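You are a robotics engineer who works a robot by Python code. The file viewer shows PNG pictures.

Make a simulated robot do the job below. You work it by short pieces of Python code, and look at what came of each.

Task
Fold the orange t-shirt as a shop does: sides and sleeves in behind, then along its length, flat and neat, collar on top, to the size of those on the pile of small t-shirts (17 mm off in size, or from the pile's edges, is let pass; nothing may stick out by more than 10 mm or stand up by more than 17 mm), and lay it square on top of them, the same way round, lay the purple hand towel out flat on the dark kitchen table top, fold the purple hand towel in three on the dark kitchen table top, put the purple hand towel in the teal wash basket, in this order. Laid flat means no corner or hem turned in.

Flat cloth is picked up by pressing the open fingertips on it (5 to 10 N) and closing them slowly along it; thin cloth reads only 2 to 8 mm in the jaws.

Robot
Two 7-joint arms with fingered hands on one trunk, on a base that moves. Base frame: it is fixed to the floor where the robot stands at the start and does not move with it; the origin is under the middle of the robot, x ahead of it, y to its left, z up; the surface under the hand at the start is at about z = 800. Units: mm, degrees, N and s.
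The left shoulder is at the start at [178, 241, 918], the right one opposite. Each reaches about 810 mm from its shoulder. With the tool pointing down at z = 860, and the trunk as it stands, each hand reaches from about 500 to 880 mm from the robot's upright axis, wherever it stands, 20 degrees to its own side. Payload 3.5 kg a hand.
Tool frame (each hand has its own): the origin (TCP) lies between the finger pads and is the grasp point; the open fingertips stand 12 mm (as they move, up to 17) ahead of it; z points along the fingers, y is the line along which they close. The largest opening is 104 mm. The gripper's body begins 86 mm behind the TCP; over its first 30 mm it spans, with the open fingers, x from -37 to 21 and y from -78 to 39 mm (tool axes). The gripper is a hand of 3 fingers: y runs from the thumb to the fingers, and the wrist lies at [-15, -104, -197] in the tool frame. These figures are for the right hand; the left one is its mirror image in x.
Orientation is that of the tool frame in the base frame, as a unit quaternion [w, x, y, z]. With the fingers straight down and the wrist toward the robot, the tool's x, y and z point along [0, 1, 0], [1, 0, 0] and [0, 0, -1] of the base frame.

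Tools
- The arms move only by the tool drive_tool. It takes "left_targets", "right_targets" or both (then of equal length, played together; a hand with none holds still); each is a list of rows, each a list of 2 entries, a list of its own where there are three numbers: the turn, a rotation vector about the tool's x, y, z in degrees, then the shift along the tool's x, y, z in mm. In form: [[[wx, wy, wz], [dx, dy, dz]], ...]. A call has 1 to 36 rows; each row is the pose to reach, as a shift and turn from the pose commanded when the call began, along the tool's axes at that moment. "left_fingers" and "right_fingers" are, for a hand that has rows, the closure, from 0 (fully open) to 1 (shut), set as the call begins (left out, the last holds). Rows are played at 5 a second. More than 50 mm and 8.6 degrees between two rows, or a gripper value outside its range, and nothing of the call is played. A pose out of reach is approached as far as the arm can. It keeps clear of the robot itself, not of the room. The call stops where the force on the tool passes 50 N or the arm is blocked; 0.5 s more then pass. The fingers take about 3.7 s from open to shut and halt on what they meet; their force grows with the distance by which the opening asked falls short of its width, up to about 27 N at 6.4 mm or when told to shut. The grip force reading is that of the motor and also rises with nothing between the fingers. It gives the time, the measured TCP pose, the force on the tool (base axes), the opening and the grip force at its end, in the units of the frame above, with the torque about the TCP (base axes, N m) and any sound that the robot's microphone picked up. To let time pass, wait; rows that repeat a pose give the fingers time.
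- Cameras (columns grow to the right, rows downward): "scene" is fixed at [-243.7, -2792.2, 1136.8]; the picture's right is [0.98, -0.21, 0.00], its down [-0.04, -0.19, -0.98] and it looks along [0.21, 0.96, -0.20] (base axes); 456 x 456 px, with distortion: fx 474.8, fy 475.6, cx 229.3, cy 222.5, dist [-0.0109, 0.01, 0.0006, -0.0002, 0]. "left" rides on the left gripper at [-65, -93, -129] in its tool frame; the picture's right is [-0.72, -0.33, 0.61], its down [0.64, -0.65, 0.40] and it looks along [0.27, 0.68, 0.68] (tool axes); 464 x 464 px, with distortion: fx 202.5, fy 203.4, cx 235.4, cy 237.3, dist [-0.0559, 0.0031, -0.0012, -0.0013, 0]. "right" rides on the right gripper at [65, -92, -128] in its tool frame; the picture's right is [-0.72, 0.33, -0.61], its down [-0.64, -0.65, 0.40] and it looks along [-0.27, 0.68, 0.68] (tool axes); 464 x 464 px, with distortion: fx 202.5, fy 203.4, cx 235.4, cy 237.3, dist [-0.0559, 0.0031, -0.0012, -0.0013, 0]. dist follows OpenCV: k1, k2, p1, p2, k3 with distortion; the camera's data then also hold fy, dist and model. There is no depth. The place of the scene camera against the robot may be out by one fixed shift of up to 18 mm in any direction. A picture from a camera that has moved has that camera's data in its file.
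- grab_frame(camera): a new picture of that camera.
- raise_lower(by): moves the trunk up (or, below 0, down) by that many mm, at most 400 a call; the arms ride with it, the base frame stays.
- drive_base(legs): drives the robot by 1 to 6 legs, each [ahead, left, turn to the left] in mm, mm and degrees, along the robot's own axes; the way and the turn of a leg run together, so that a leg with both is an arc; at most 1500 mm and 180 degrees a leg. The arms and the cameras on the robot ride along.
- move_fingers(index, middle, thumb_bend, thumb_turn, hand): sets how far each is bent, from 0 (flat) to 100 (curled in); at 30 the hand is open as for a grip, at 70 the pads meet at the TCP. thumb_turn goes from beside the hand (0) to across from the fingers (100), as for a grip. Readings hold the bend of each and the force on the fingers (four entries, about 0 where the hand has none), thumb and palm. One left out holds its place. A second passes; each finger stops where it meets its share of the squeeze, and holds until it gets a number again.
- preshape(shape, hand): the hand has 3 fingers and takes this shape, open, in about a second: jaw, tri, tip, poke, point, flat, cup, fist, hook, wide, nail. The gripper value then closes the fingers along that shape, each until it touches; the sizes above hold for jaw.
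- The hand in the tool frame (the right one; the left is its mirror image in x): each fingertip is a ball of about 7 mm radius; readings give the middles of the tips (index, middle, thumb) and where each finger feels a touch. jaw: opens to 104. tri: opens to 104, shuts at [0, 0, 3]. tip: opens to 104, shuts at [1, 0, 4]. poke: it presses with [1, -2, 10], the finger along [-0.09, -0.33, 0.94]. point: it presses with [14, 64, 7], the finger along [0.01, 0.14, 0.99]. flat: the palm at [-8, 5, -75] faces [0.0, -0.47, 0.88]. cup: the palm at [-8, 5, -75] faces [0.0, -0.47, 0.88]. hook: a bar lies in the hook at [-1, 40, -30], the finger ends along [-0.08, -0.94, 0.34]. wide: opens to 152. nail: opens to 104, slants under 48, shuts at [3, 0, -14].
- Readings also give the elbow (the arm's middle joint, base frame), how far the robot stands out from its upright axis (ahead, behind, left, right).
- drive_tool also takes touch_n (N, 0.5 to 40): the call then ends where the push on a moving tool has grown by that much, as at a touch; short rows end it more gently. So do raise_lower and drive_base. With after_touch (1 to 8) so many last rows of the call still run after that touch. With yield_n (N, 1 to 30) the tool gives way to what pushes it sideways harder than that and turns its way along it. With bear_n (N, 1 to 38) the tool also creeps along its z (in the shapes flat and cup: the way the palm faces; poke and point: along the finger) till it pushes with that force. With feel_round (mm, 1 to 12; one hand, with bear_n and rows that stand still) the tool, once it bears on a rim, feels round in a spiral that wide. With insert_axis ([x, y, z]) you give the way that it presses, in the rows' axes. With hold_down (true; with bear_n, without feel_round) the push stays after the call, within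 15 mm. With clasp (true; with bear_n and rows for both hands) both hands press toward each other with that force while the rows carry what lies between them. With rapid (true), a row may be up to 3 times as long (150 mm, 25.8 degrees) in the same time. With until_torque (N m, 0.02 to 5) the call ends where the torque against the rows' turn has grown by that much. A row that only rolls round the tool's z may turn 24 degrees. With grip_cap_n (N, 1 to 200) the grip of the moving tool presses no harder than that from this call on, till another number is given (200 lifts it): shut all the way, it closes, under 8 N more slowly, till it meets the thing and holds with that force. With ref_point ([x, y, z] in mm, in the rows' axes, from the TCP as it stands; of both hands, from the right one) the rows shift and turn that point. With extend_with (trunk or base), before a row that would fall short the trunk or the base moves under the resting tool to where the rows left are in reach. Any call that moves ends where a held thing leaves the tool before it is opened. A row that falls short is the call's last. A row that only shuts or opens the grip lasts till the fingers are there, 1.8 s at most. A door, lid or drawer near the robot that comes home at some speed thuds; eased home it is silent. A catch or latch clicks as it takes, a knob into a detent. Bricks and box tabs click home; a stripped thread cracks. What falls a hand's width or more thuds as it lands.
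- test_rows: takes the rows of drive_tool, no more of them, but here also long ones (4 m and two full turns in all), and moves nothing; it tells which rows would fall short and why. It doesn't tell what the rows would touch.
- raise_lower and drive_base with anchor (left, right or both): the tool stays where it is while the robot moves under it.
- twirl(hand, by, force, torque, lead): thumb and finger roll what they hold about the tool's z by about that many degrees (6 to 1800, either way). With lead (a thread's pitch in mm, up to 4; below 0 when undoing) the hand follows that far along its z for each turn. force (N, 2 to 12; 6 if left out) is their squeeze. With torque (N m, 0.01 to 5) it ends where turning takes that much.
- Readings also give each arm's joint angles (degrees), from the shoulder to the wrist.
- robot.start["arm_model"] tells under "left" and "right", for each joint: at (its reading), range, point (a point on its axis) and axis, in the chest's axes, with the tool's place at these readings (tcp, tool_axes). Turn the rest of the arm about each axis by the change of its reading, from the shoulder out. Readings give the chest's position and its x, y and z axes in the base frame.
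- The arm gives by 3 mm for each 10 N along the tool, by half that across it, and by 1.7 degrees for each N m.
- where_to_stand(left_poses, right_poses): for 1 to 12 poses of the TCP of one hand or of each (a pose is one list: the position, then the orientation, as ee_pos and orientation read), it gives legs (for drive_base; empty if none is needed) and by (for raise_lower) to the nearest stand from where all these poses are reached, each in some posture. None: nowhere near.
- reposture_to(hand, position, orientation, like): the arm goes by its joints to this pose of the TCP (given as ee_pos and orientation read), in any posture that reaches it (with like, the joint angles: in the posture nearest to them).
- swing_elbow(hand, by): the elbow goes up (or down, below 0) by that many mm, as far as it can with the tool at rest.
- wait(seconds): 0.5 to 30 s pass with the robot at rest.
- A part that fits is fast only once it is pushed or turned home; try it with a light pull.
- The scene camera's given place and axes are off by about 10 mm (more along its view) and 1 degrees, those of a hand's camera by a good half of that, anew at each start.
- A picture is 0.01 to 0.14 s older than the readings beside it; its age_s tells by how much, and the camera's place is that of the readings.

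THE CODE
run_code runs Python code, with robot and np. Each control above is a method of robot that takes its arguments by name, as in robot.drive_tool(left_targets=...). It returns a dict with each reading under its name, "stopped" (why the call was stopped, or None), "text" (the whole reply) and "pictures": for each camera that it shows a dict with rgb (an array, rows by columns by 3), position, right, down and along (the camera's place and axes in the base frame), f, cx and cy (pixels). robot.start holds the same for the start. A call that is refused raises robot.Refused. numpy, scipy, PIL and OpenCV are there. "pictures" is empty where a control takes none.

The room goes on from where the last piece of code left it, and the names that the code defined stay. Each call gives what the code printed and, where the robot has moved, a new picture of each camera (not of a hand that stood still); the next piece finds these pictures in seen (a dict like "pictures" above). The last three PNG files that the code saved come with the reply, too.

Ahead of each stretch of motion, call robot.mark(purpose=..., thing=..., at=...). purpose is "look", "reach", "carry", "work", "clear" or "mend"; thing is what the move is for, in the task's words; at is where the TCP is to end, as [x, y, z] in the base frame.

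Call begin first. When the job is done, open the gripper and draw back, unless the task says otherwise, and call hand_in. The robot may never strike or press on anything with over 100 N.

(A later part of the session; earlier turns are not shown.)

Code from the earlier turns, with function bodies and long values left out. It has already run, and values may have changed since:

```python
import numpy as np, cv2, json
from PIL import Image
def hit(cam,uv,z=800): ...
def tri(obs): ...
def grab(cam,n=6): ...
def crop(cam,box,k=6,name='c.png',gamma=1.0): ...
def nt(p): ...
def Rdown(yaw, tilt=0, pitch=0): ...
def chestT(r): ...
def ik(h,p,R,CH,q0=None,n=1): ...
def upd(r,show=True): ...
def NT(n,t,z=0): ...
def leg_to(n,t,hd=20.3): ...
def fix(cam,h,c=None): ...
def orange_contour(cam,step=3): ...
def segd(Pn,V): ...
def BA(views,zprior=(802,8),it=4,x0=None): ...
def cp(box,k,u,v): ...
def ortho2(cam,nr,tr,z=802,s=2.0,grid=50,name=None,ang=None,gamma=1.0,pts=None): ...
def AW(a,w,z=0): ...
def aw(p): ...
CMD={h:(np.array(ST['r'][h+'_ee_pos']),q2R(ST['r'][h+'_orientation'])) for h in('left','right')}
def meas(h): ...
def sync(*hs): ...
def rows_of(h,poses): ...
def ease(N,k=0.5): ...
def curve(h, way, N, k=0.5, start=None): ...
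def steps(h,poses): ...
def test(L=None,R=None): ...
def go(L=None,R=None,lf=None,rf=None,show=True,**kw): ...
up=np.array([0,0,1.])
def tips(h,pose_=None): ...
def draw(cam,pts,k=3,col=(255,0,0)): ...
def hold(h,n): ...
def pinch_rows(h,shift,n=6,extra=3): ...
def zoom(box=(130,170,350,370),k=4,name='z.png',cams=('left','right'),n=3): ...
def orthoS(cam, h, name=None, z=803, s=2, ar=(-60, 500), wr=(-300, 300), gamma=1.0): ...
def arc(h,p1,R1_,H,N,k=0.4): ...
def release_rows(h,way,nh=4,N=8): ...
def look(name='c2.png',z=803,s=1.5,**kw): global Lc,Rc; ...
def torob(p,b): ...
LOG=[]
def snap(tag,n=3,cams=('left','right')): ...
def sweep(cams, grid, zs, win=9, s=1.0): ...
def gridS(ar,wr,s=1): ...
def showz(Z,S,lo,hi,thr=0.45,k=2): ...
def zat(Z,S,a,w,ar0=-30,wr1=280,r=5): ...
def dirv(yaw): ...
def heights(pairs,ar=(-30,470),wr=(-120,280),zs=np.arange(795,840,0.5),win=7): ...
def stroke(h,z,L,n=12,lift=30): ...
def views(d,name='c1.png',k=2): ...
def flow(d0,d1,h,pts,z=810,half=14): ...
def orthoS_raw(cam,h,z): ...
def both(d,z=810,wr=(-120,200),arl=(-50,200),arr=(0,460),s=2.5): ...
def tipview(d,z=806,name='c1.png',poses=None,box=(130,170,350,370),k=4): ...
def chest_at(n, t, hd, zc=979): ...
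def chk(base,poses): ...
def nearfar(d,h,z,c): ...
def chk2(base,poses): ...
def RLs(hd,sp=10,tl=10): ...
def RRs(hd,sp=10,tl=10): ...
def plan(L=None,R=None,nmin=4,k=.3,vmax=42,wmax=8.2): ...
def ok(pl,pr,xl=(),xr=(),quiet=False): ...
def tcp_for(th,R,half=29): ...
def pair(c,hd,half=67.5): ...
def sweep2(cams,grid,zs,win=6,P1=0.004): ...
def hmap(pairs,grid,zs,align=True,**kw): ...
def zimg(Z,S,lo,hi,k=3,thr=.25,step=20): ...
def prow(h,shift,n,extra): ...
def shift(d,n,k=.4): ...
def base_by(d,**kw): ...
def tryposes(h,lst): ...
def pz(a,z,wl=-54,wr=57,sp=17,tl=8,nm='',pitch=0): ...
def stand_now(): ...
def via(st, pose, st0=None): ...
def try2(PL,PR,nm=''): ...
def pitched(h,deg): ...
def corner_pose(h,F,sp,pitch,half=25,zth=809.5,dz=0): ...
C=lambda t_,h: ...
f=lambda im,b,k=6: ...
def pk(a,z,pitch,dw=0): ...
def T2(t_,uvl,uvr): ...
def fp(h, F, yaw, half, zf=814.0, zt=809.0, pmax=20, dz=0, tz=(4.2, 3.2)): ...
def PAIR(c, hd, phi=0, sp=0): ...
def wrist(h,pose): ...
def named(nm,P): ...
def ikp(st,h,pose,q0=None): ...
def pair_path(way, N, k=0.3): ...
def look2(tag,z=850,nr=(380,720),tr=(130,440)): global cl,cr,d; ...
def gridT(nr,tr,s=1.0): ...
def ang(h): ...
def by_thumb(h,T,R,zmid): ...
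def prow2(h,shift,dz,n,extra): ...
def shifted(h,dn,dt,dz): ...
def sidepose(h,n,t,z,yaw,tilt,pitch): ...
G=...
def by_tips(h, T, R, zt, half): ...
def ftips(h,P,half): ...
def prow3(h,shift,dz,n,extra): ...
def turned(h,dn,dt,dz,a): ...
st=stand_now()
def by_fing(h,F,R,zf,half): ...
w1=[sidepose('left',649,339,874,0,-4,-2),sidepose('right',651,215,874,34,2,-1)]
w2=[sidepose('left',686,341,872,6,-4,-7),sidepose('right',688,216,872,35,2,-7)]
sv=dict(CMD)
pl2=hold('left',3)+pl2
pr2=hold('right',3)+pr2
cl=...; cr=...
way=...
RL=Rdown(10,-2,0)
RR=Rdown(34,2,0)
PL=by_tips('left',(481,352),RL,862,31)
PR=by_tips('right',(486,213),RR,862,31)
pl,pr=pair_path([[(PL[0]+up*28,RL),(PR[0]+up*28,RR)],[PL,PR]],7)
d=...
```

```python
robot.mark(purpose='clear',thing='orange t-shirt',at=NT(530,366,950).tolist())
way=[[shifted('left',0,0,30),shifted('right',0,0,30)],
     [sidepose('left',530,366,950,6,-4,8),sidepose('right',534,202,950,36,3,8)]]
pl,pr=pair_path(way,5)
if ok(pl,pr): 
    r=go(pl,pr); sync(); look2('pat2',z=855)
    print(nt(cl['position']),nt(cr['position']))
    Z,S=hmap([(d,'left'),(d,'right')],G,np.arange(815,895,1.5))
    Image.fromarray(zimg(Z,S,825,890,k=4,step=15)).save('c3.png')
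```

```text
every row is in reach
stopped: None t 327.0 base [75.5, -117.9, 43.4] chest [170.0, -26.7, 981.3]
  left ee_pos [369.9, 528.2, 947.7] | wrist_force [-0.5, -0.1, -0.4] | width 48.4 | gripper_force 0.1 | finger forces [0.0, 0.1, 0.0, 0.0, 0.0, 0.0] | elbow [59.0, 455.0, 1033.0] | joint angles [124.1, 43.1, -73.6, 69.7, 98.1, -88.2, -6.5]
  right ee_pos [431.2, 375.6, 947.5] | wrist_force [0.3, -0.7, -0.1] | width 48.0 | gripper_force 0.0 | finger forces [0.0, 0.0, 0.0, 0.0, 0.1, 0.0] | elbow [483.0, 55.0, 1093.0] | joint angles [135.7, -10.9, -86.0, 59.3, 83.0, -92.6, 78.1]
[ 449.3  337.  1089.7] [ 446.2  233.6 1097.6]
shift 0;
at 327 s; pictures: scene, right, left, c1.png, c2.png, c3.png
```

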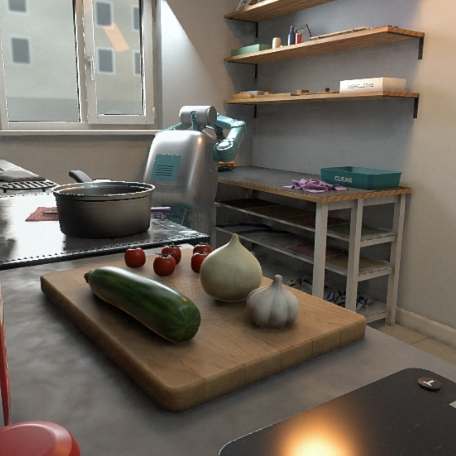

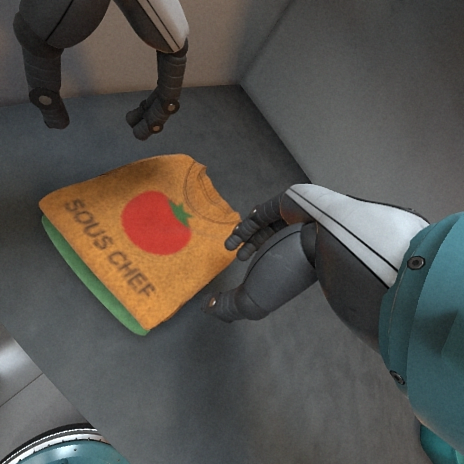

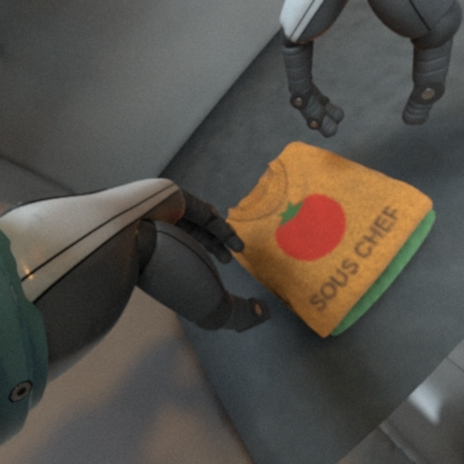

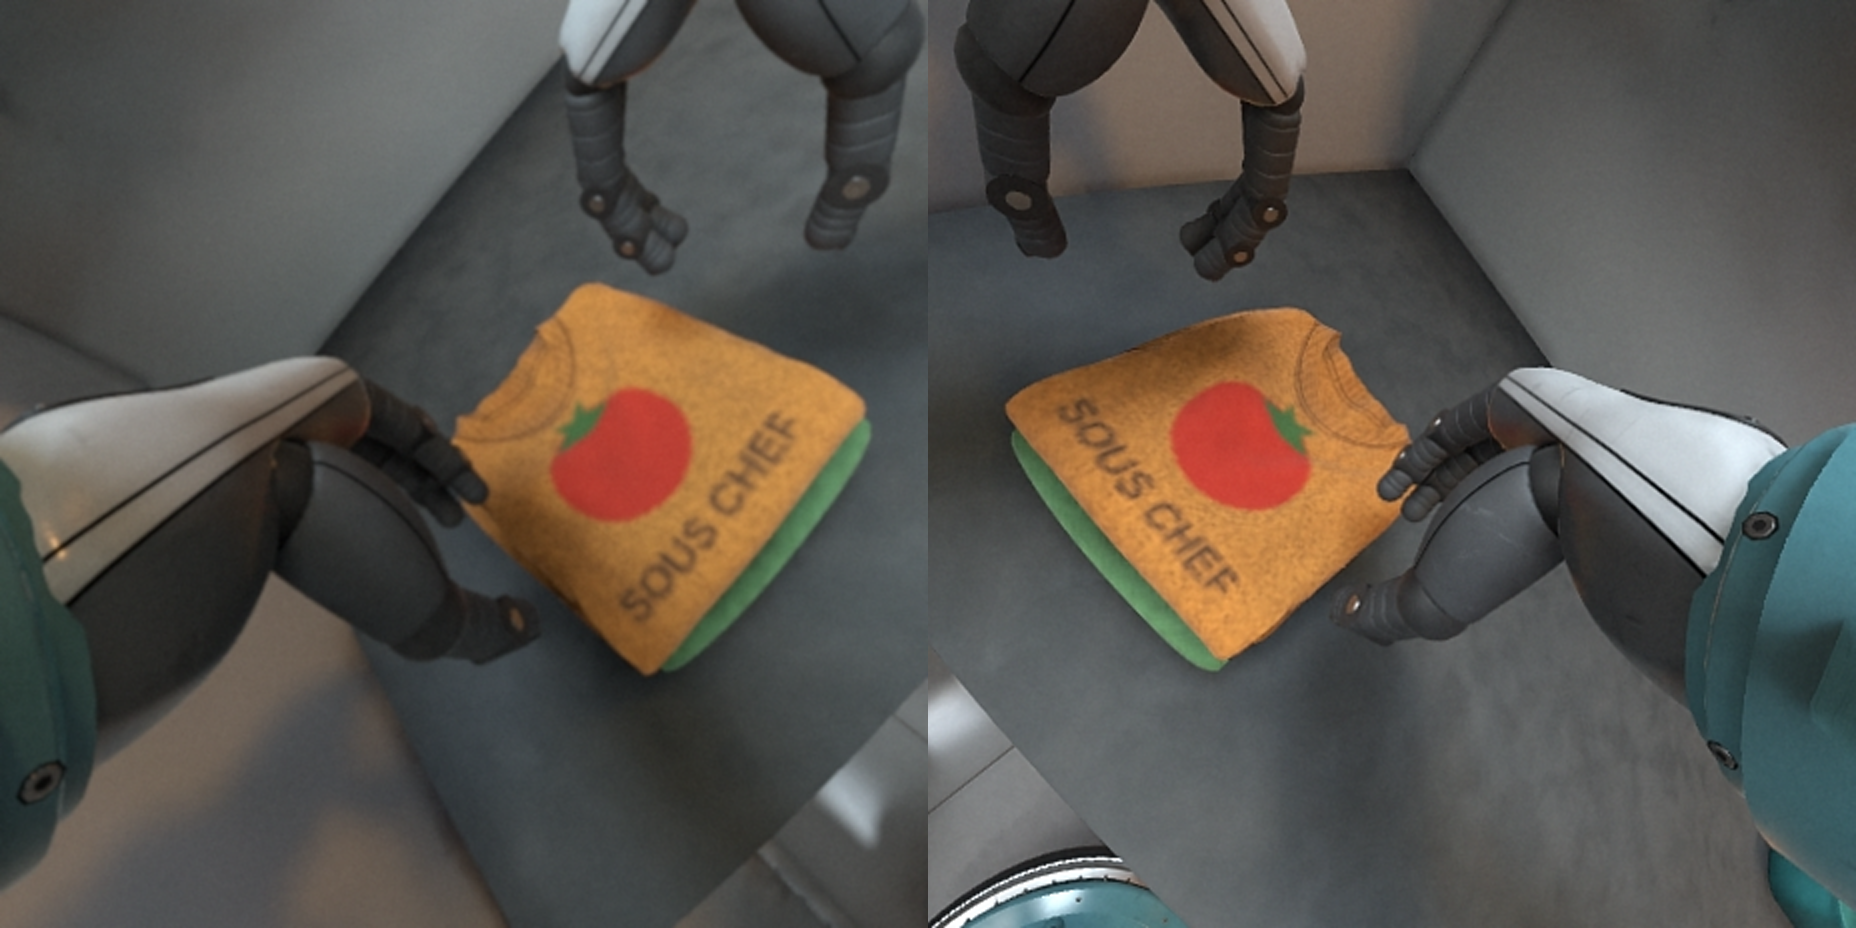

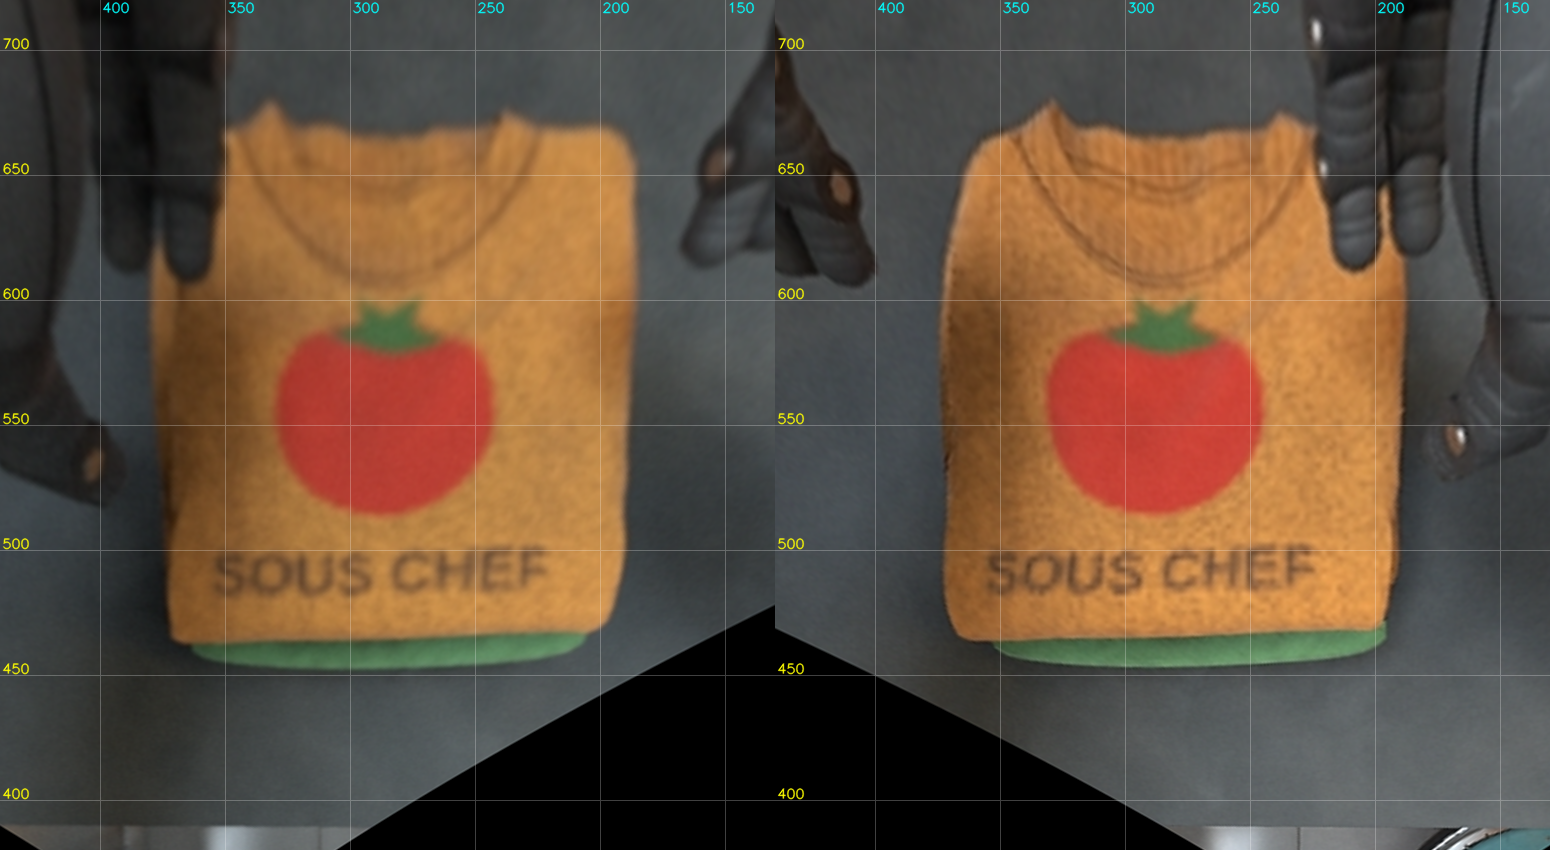

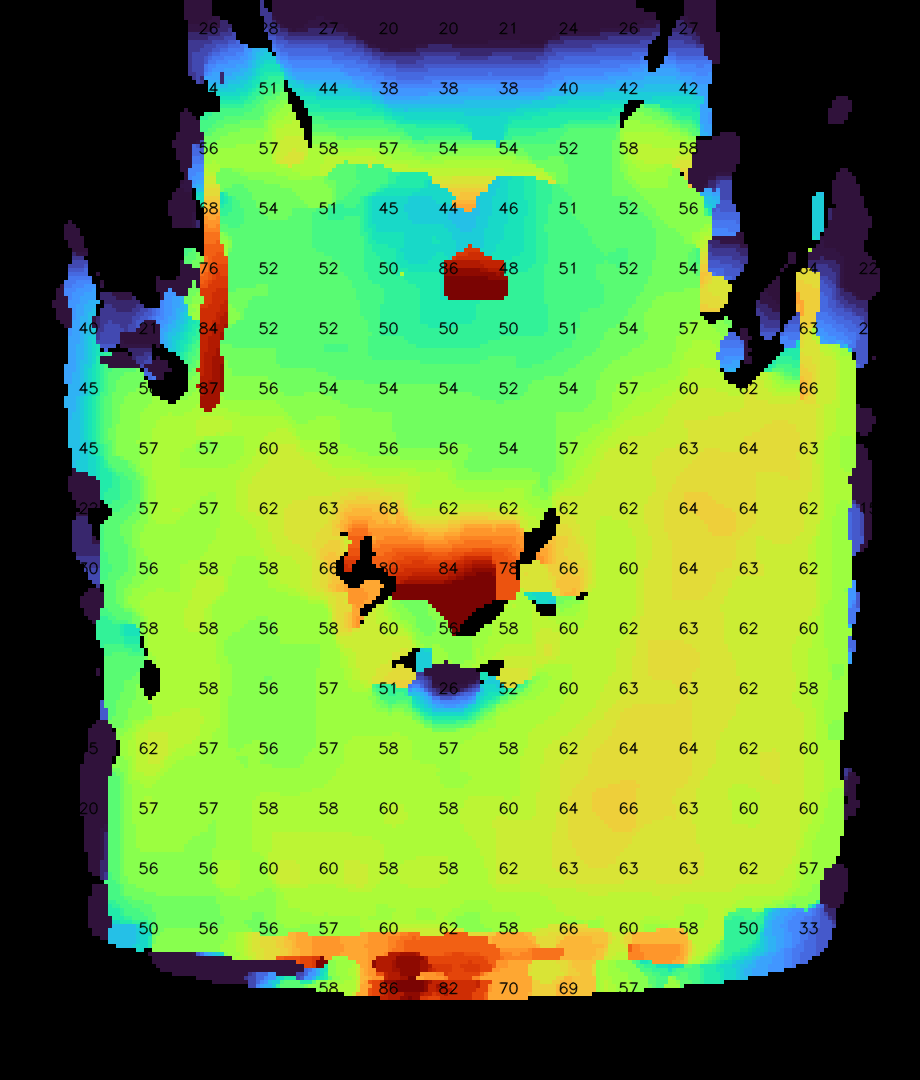

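```python
sc=grab('scene',12)
crop(sc,(270,160,410,210),12,'c1.png',gamma=0.8)
# which earlier hand pictures show the towel best
def purple(rgb):
    r,g,b=[rgb[...,i].astype(int) for i in range(3)]; return (r-g>12)&(b-g>18)
best=sorted([(purple(x[h]['rgb']).sum(),i,h,x['tag']) for i,x in enumerate(LOG) for h in('left','right') if h in x],reverse=True)[:6]
print(best)
Image.fromarray(np.hstack([cv2.resize(LOG[i][h]['rgb'],None,fx=2,fy=2,interpolation=cv2.INTER_CUBIC) for _,i,h,_ in best[:2]])).save('c2.png')
```

```text
[(np.int64(3885), 72, 'left', 'hanging'), (np.int64(2168), 17, 'left', 'shoulder hover'), (np.int64(1993), 72, 'right', 'hanging'), (np.int64(1784), 19, 'left', 'len arc'), (np.int64(1636), 15, 'left', 'facing'), (np.int64(1410), 18, 'left', 'shoulder pinch')]
at 327 s; pictures: c1.png, c2.png
```

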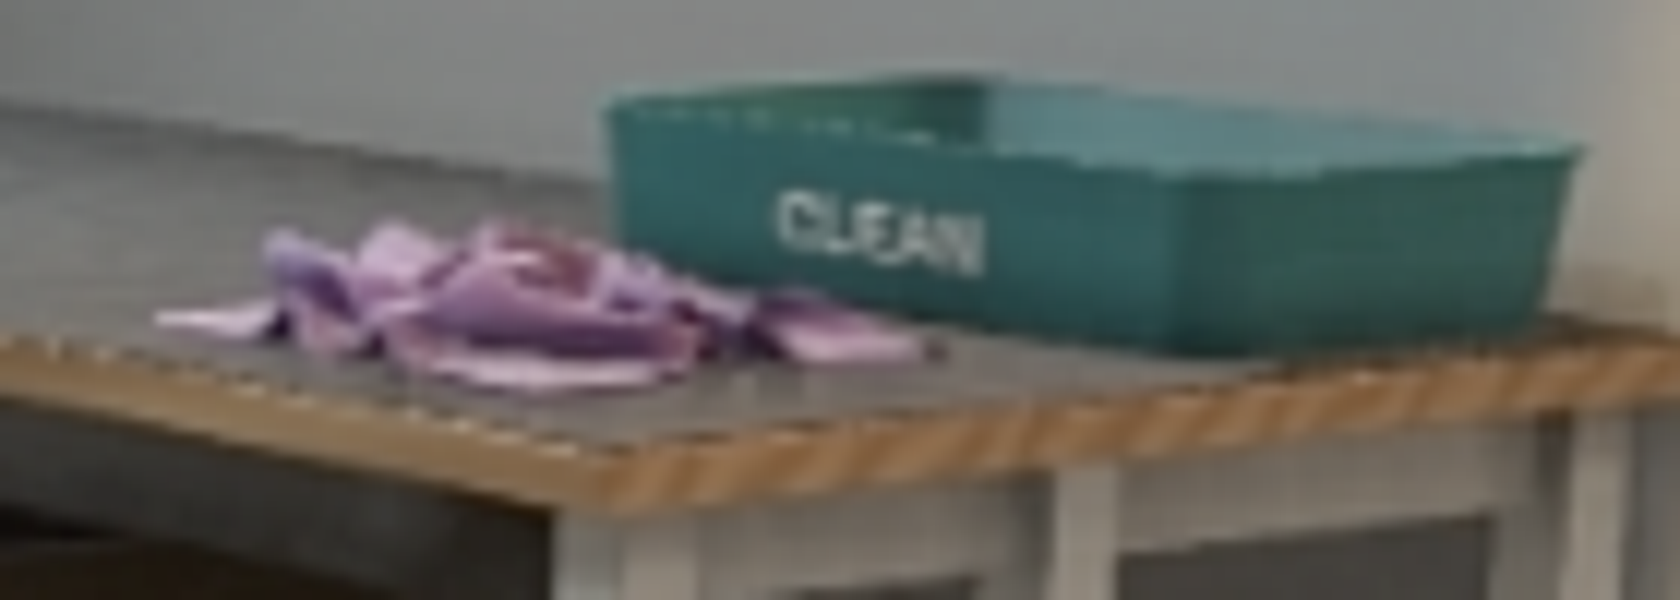

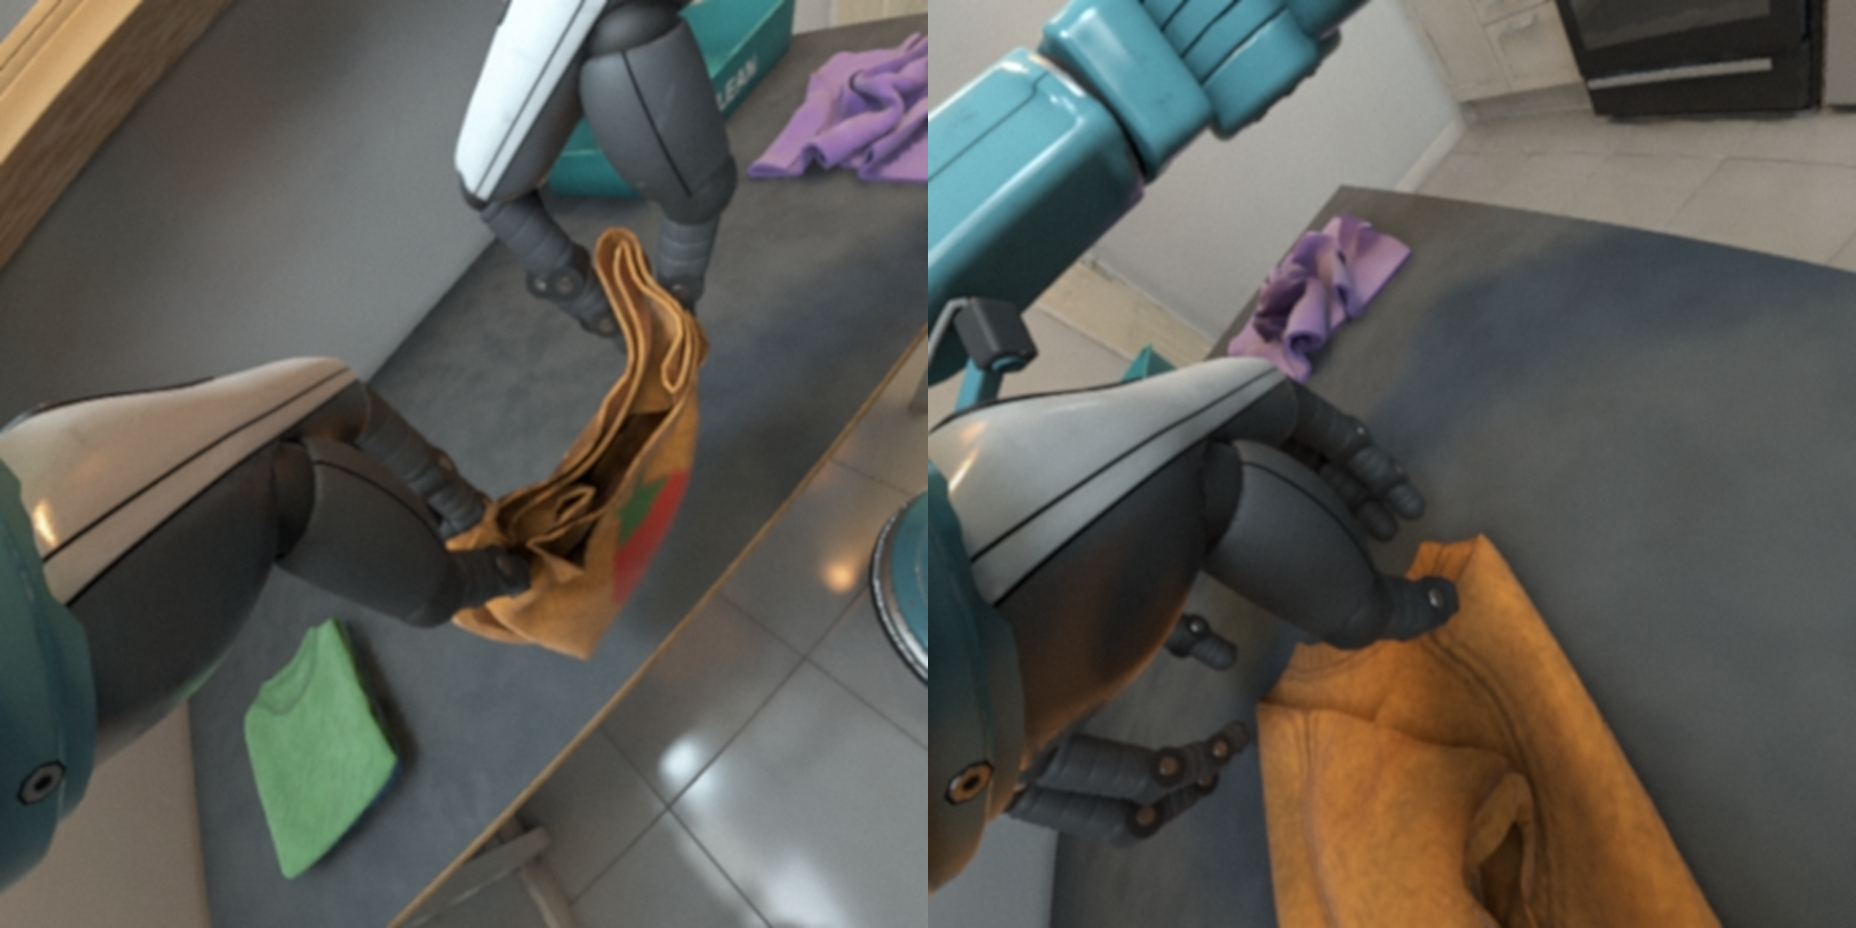

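```python
ST_T=(-70,-705,20.3)
LK=[sidepose('left',500,-575,985,12,-3,12),sidepose('right',500,-835,985,28,3,12)]
for h,p in zip(('left','right'),LK): print([np.round(x) for x in ikp(ST_T,h,p)])
robot.mark(purpose='reach',thing='purple hand towel',at=LK[0][0].tolist())
pl,pr=pair_path([[via(ST_T,LK[0]),via(ST_T,LK[1])]],9)
print(steps('left',pl),steps('right',pr),nt(pl[-1][0]),nt(pr[-1][0]))
if ok(pl,pr):
    go(pl,pr,lf=0.6,rf=0.6)
    r=upd(robot.drive_base(legs=[leg_to(*ST_T)])); sync(); st=stand_now(); print(st)
    d=snap('tw0',6,cams=('left','right','scene')); views(d)
    cl=fix(d['left'],'left');cr=fix(d['right'],'right')
    a=ortho2(cl,(380,780),(-900,-510),z=805,s=2.3); b=ortho2(cr,(380,780),(-900,-510),z=805,s=2.3)
    Image.fromarray(np.hstack([a,b])).save('c2.png')
    crop(d['scene'],(195,140,275,200),12,'c3.png',gamma=0.7)
```

```text
[np.float64(0.0), array([135.,  35., -77.,  96.,  93., -97.,  55.]), array([ 324., -316., 1081.])]
[np.float64(0.0), array([136.,  35., -78.,  96.,  94., -96.,  56.]), array([  322., -1094.,  1084.])]
(np.float64(21.700237005818934), np.float64(3.765655543656467)) (np.float64(32.28087106258499), np.float64(2.0600250411589105)) [503.2 206.4 985. ] [605.2 -32.7 985. ]
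every row is in reach
stopped: None t 329.2 base [75.6, -117.9, 43.4] chest [170.2, -26.6, 981.0]
  left ee_pos [400.5, 367.5, 985.5] | wrist_force [-0.5, 0.3, -2.1] | width 42.4 | gripper_force 0.0 | finger forces [0.1, 0.0, 0.0, 0.0, 0.0, 0.0] | elbow [93.0, 432.0, 1085.0] | joint angles [135.4, 34.2, -78.5, 95.1, 93.1, -95.8, 54.6]
  right ee_pos [578.9, 179.2, 985.6] | wrist_force [-0.4, 0.4, -0.6] | width 42.4 | gripper_force 0.0 | finger forces [0.0, 0.0, 0.0, 0.0, 0.1, 0.0] | elbow [623.0, -136.0, 1092.0] | joint angles [137.7, 35.1, -81.7, 95.2, 95.0, -93.7, 54.9]
stopped: None t 332.7 base [183.6, -690.4, 20.9] chest [308.1, -639.6, 981.0]
  left ee_pos [672.4, -363.9, 985.2] | wrist_force [-0.1, -0.3, -1.3] | width 42.4 | gripper_force 0.1 | finger forces [0.0, 0.0, 0.0, 0.0, 0.0, 0.1] | elbow [413.0, -186.0, 1085.0] | joint angles [135.3, 34.3, -78.5, 95.1, 93.2, -95.7, 54.4]
  right ee_pos [764.4, -606.9, 985.7] | wrist_force [-0.4, -0.2, 0.2] | width 42.4 | gripper_force 0.0 | finger forces [0.0, 0.0, 0.0, 0.1, 0.0, 0.1] | elbow [684.0, -915.0, 1092.0] | joint angles [137.7, 35.0, -81.7, 95.2, 95.0, -93.8, 55.0]
(np.float64(-67.32796545143142), np.float64(-711.2159060849038), 20.9)
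at 333 s; pictures: scene, right, left, c1.png, c2.png, c3.png
```

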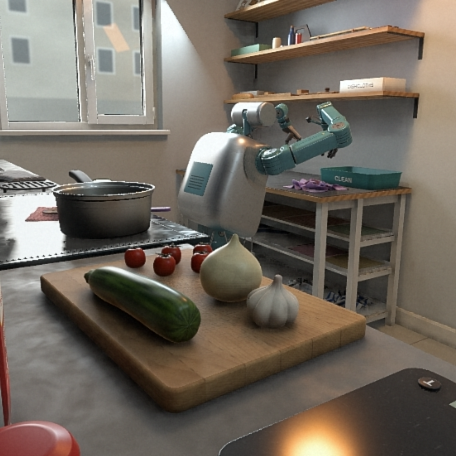

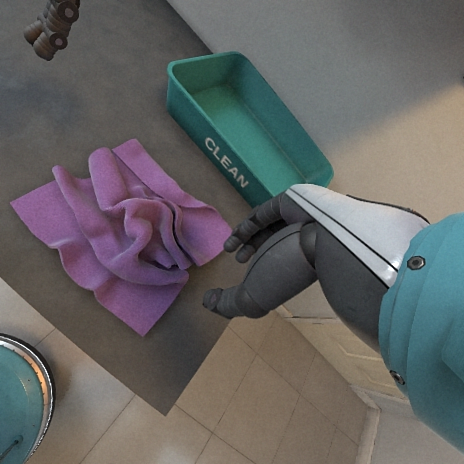

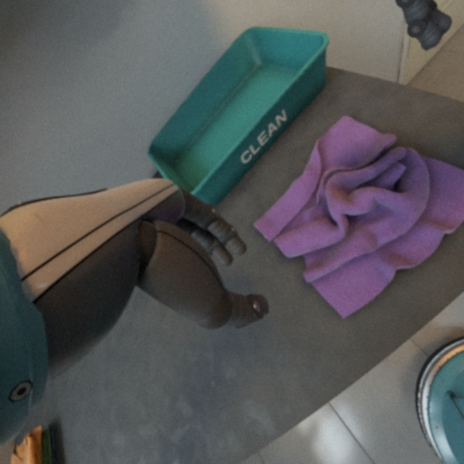

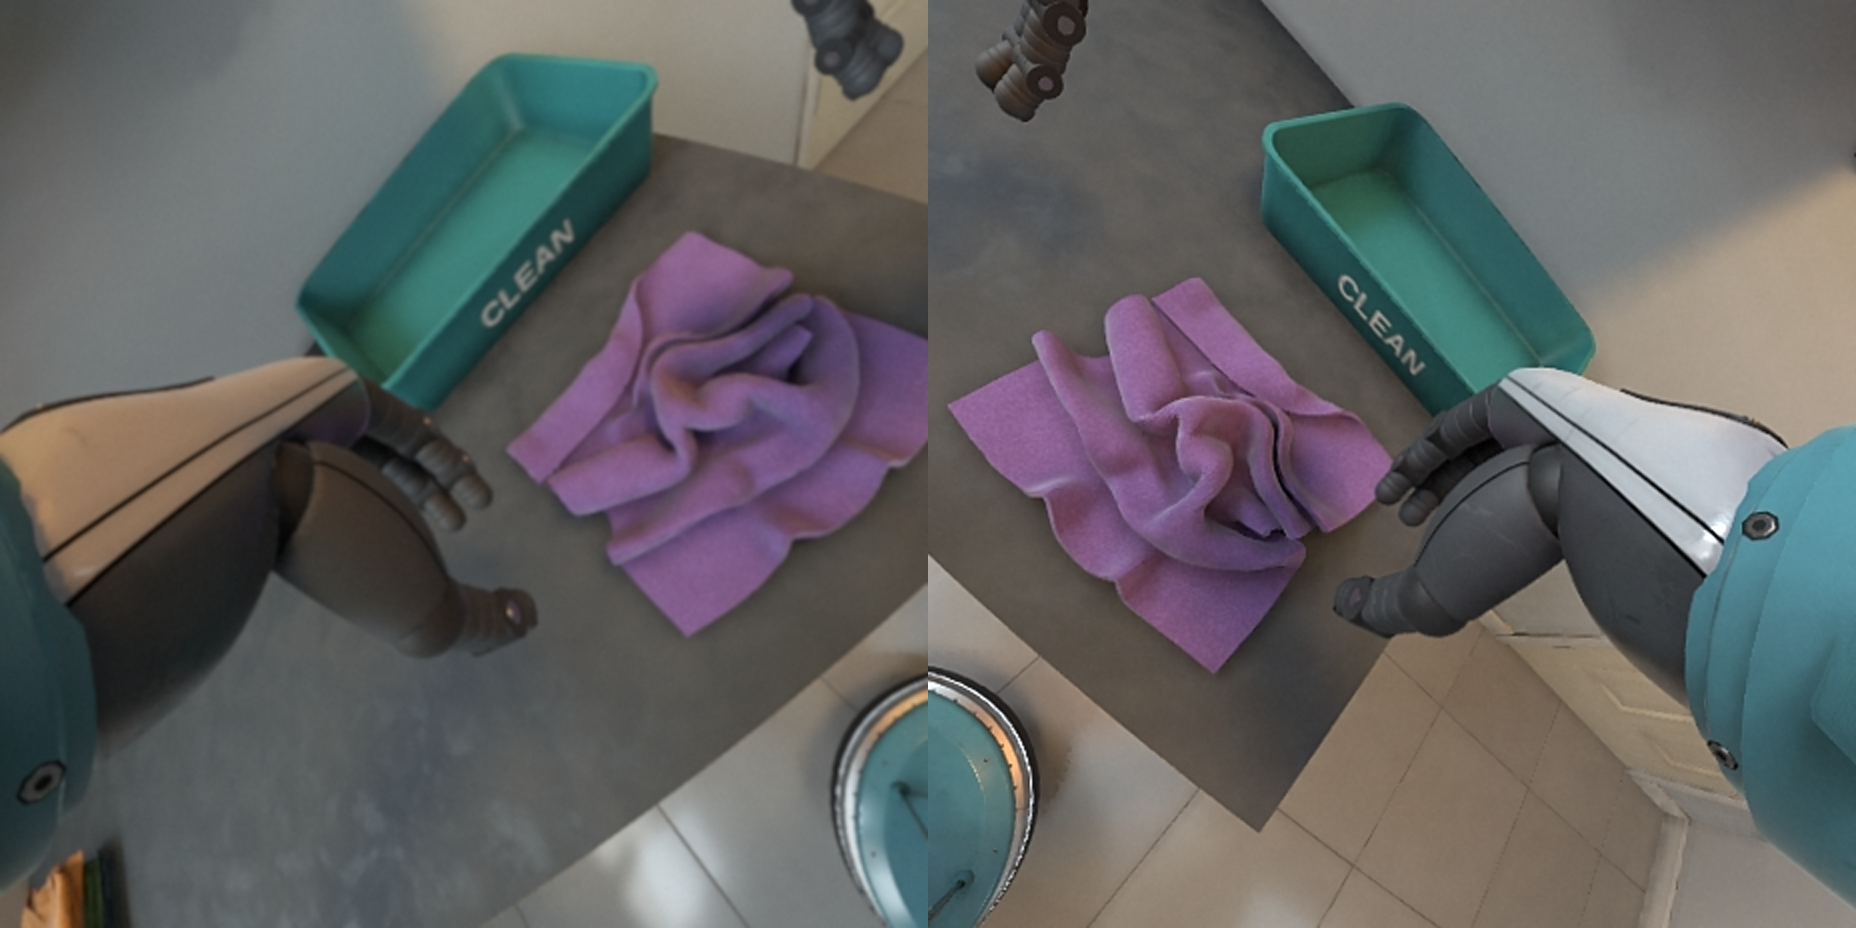

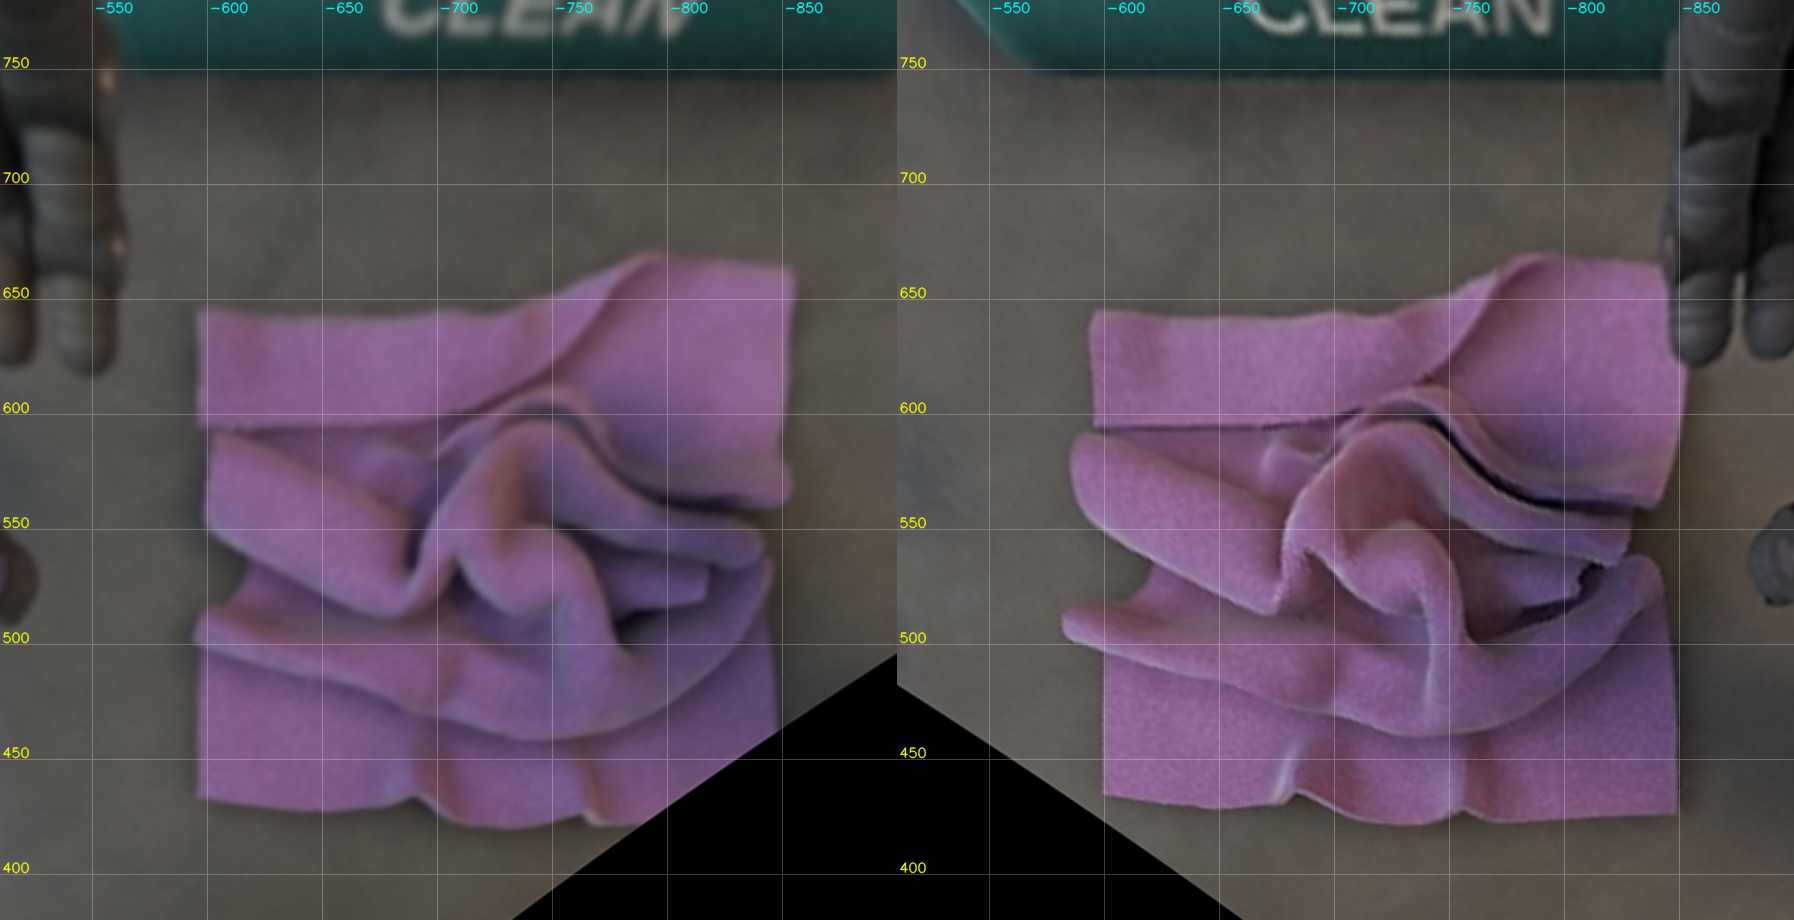

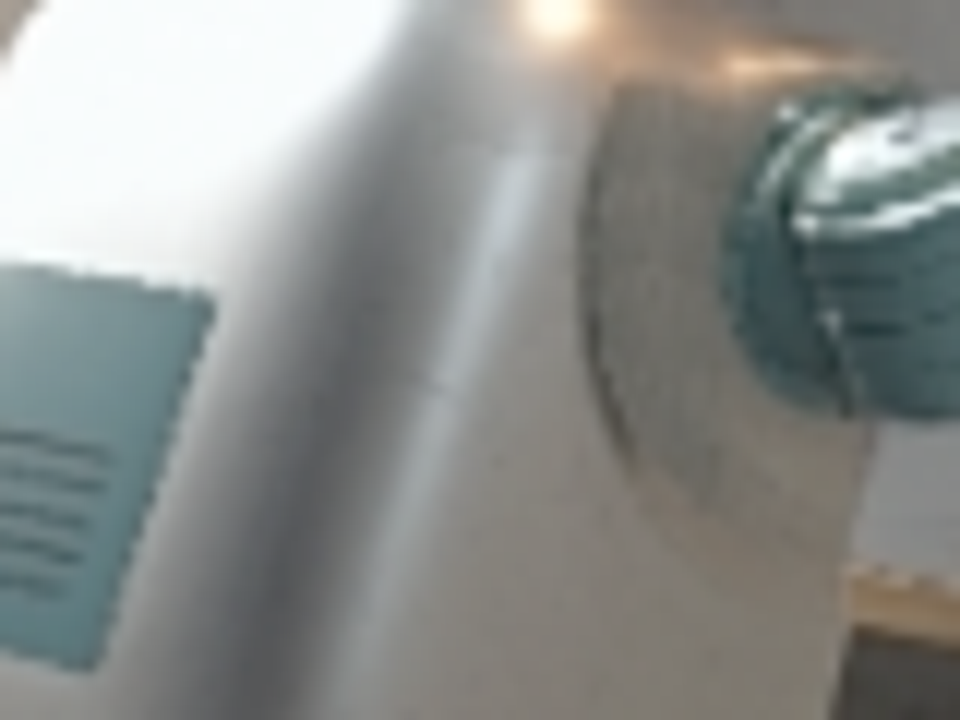

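```python
cl=fix(d['left'],'left');cr=fix(d['right'],'right')
print('left corner',nt(tri([(cl,(344,318)),(cr,(10.5,203))])[0]) if isinstance(tri([(cl,(344,318)),(cr,(10.5,203))]),tuple) else nt(tri([(cl,(344,318)),(cr,(10.5,203))])))
print([np.round(nt(hit(cr,(143.5,336.5),z)),1) for z in(799,803)])
RL=Rdown(20.3-14,0,0); RR=Rdown(20.3+14,0,0)
PL=by_tips('left',(440,-612),RL,815,25); PR=by_tips('right',(433,-833),RR,815,25)
print(np.round(ftips('left',PL,25)).tolist(),np.round(ftips('right',PR,25)).tolist(),nt(PL[0]),nt(PR[0]))
robot.mark(purpose='reach',thing='purple hand towel',at=PL[0].tolist())
pl,pr=pair_path([[(PL[0]+up*45-NT(4,0),RL),(PR[0]+up*45-NT(4,0),RR)]],6)
if ok(pl,pr,[(PL[0]+up*10,RL),PL],[(PR[0]+up*10,RR),PR]):
    r=go(pl,pr,lf=0.65,rf=0.65); d=snap('tw1',4); views(d)
    cl=fix(d['left'],'left');cr=fix(d['right'],'right')
    a=ortho2(cl,(400,560),(-720,-560),z=801,s=5,grid=20,pts=ftips('left',PL,25)); b=ortho2(cr,(400,560),(-890,-730),z=801,s=5,grid=20,pts=ftips('right',PR,25))
    Image.fromarray(np.hstack([a,b])).save('c2.png')
```

```text
left corner [ 434.1 -596.3  796.5]
[array([[ 427.1, -851.2,  799. ]]), array([[ 427.1, -850.5,  803. ]])]
[[487.0, -629.0, 814.0], [491.0, -613.0, 814.0], [440.0, -612.0, 815.0]] [[480.0, -814.0, 814.0], [484.0, -831.0, 814.0], [433.0, -833.0, 815.0]] [ 464.5 -617.3  818.1] [ 457.1 -826.2  818.1]
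every row is in reach
stopped: None t 334.4 base [183.6, -690.7, 20.9] chest [308.3, -639.7, 980.3]
  left ee_pos [645.7, -419.4, 863.1] | wrist_force [0.2, 0.2, 0.2] | width 36.8 | gripper_force 0.1 | finger forces [0.1, 0.0, 0.0, 0.1, 0.0, 0.0] | elbow [414.0, -167.0, 1034.0] | joint angles [125.4, 38.2, -85.7, 126.8, 70.2, -83.9, 75.7]
  right ee_pos [711.4, -617.5, 863.5] | wrist_force [-0.1, -0.4, -0.8] | width 34.8 | gripper_force 0.0 | finger forces [0.1, 0.1, 0.1, 0.0, 0.1, 0.0] | elbow [688.0, -962.0, 1039.0] | joint angles [128.2, 45.7, -88.0, 131.2, 71.9, -81.9, 74.4]
at 334 s; pictures: scene, right, left, c1.png, c2.png
```

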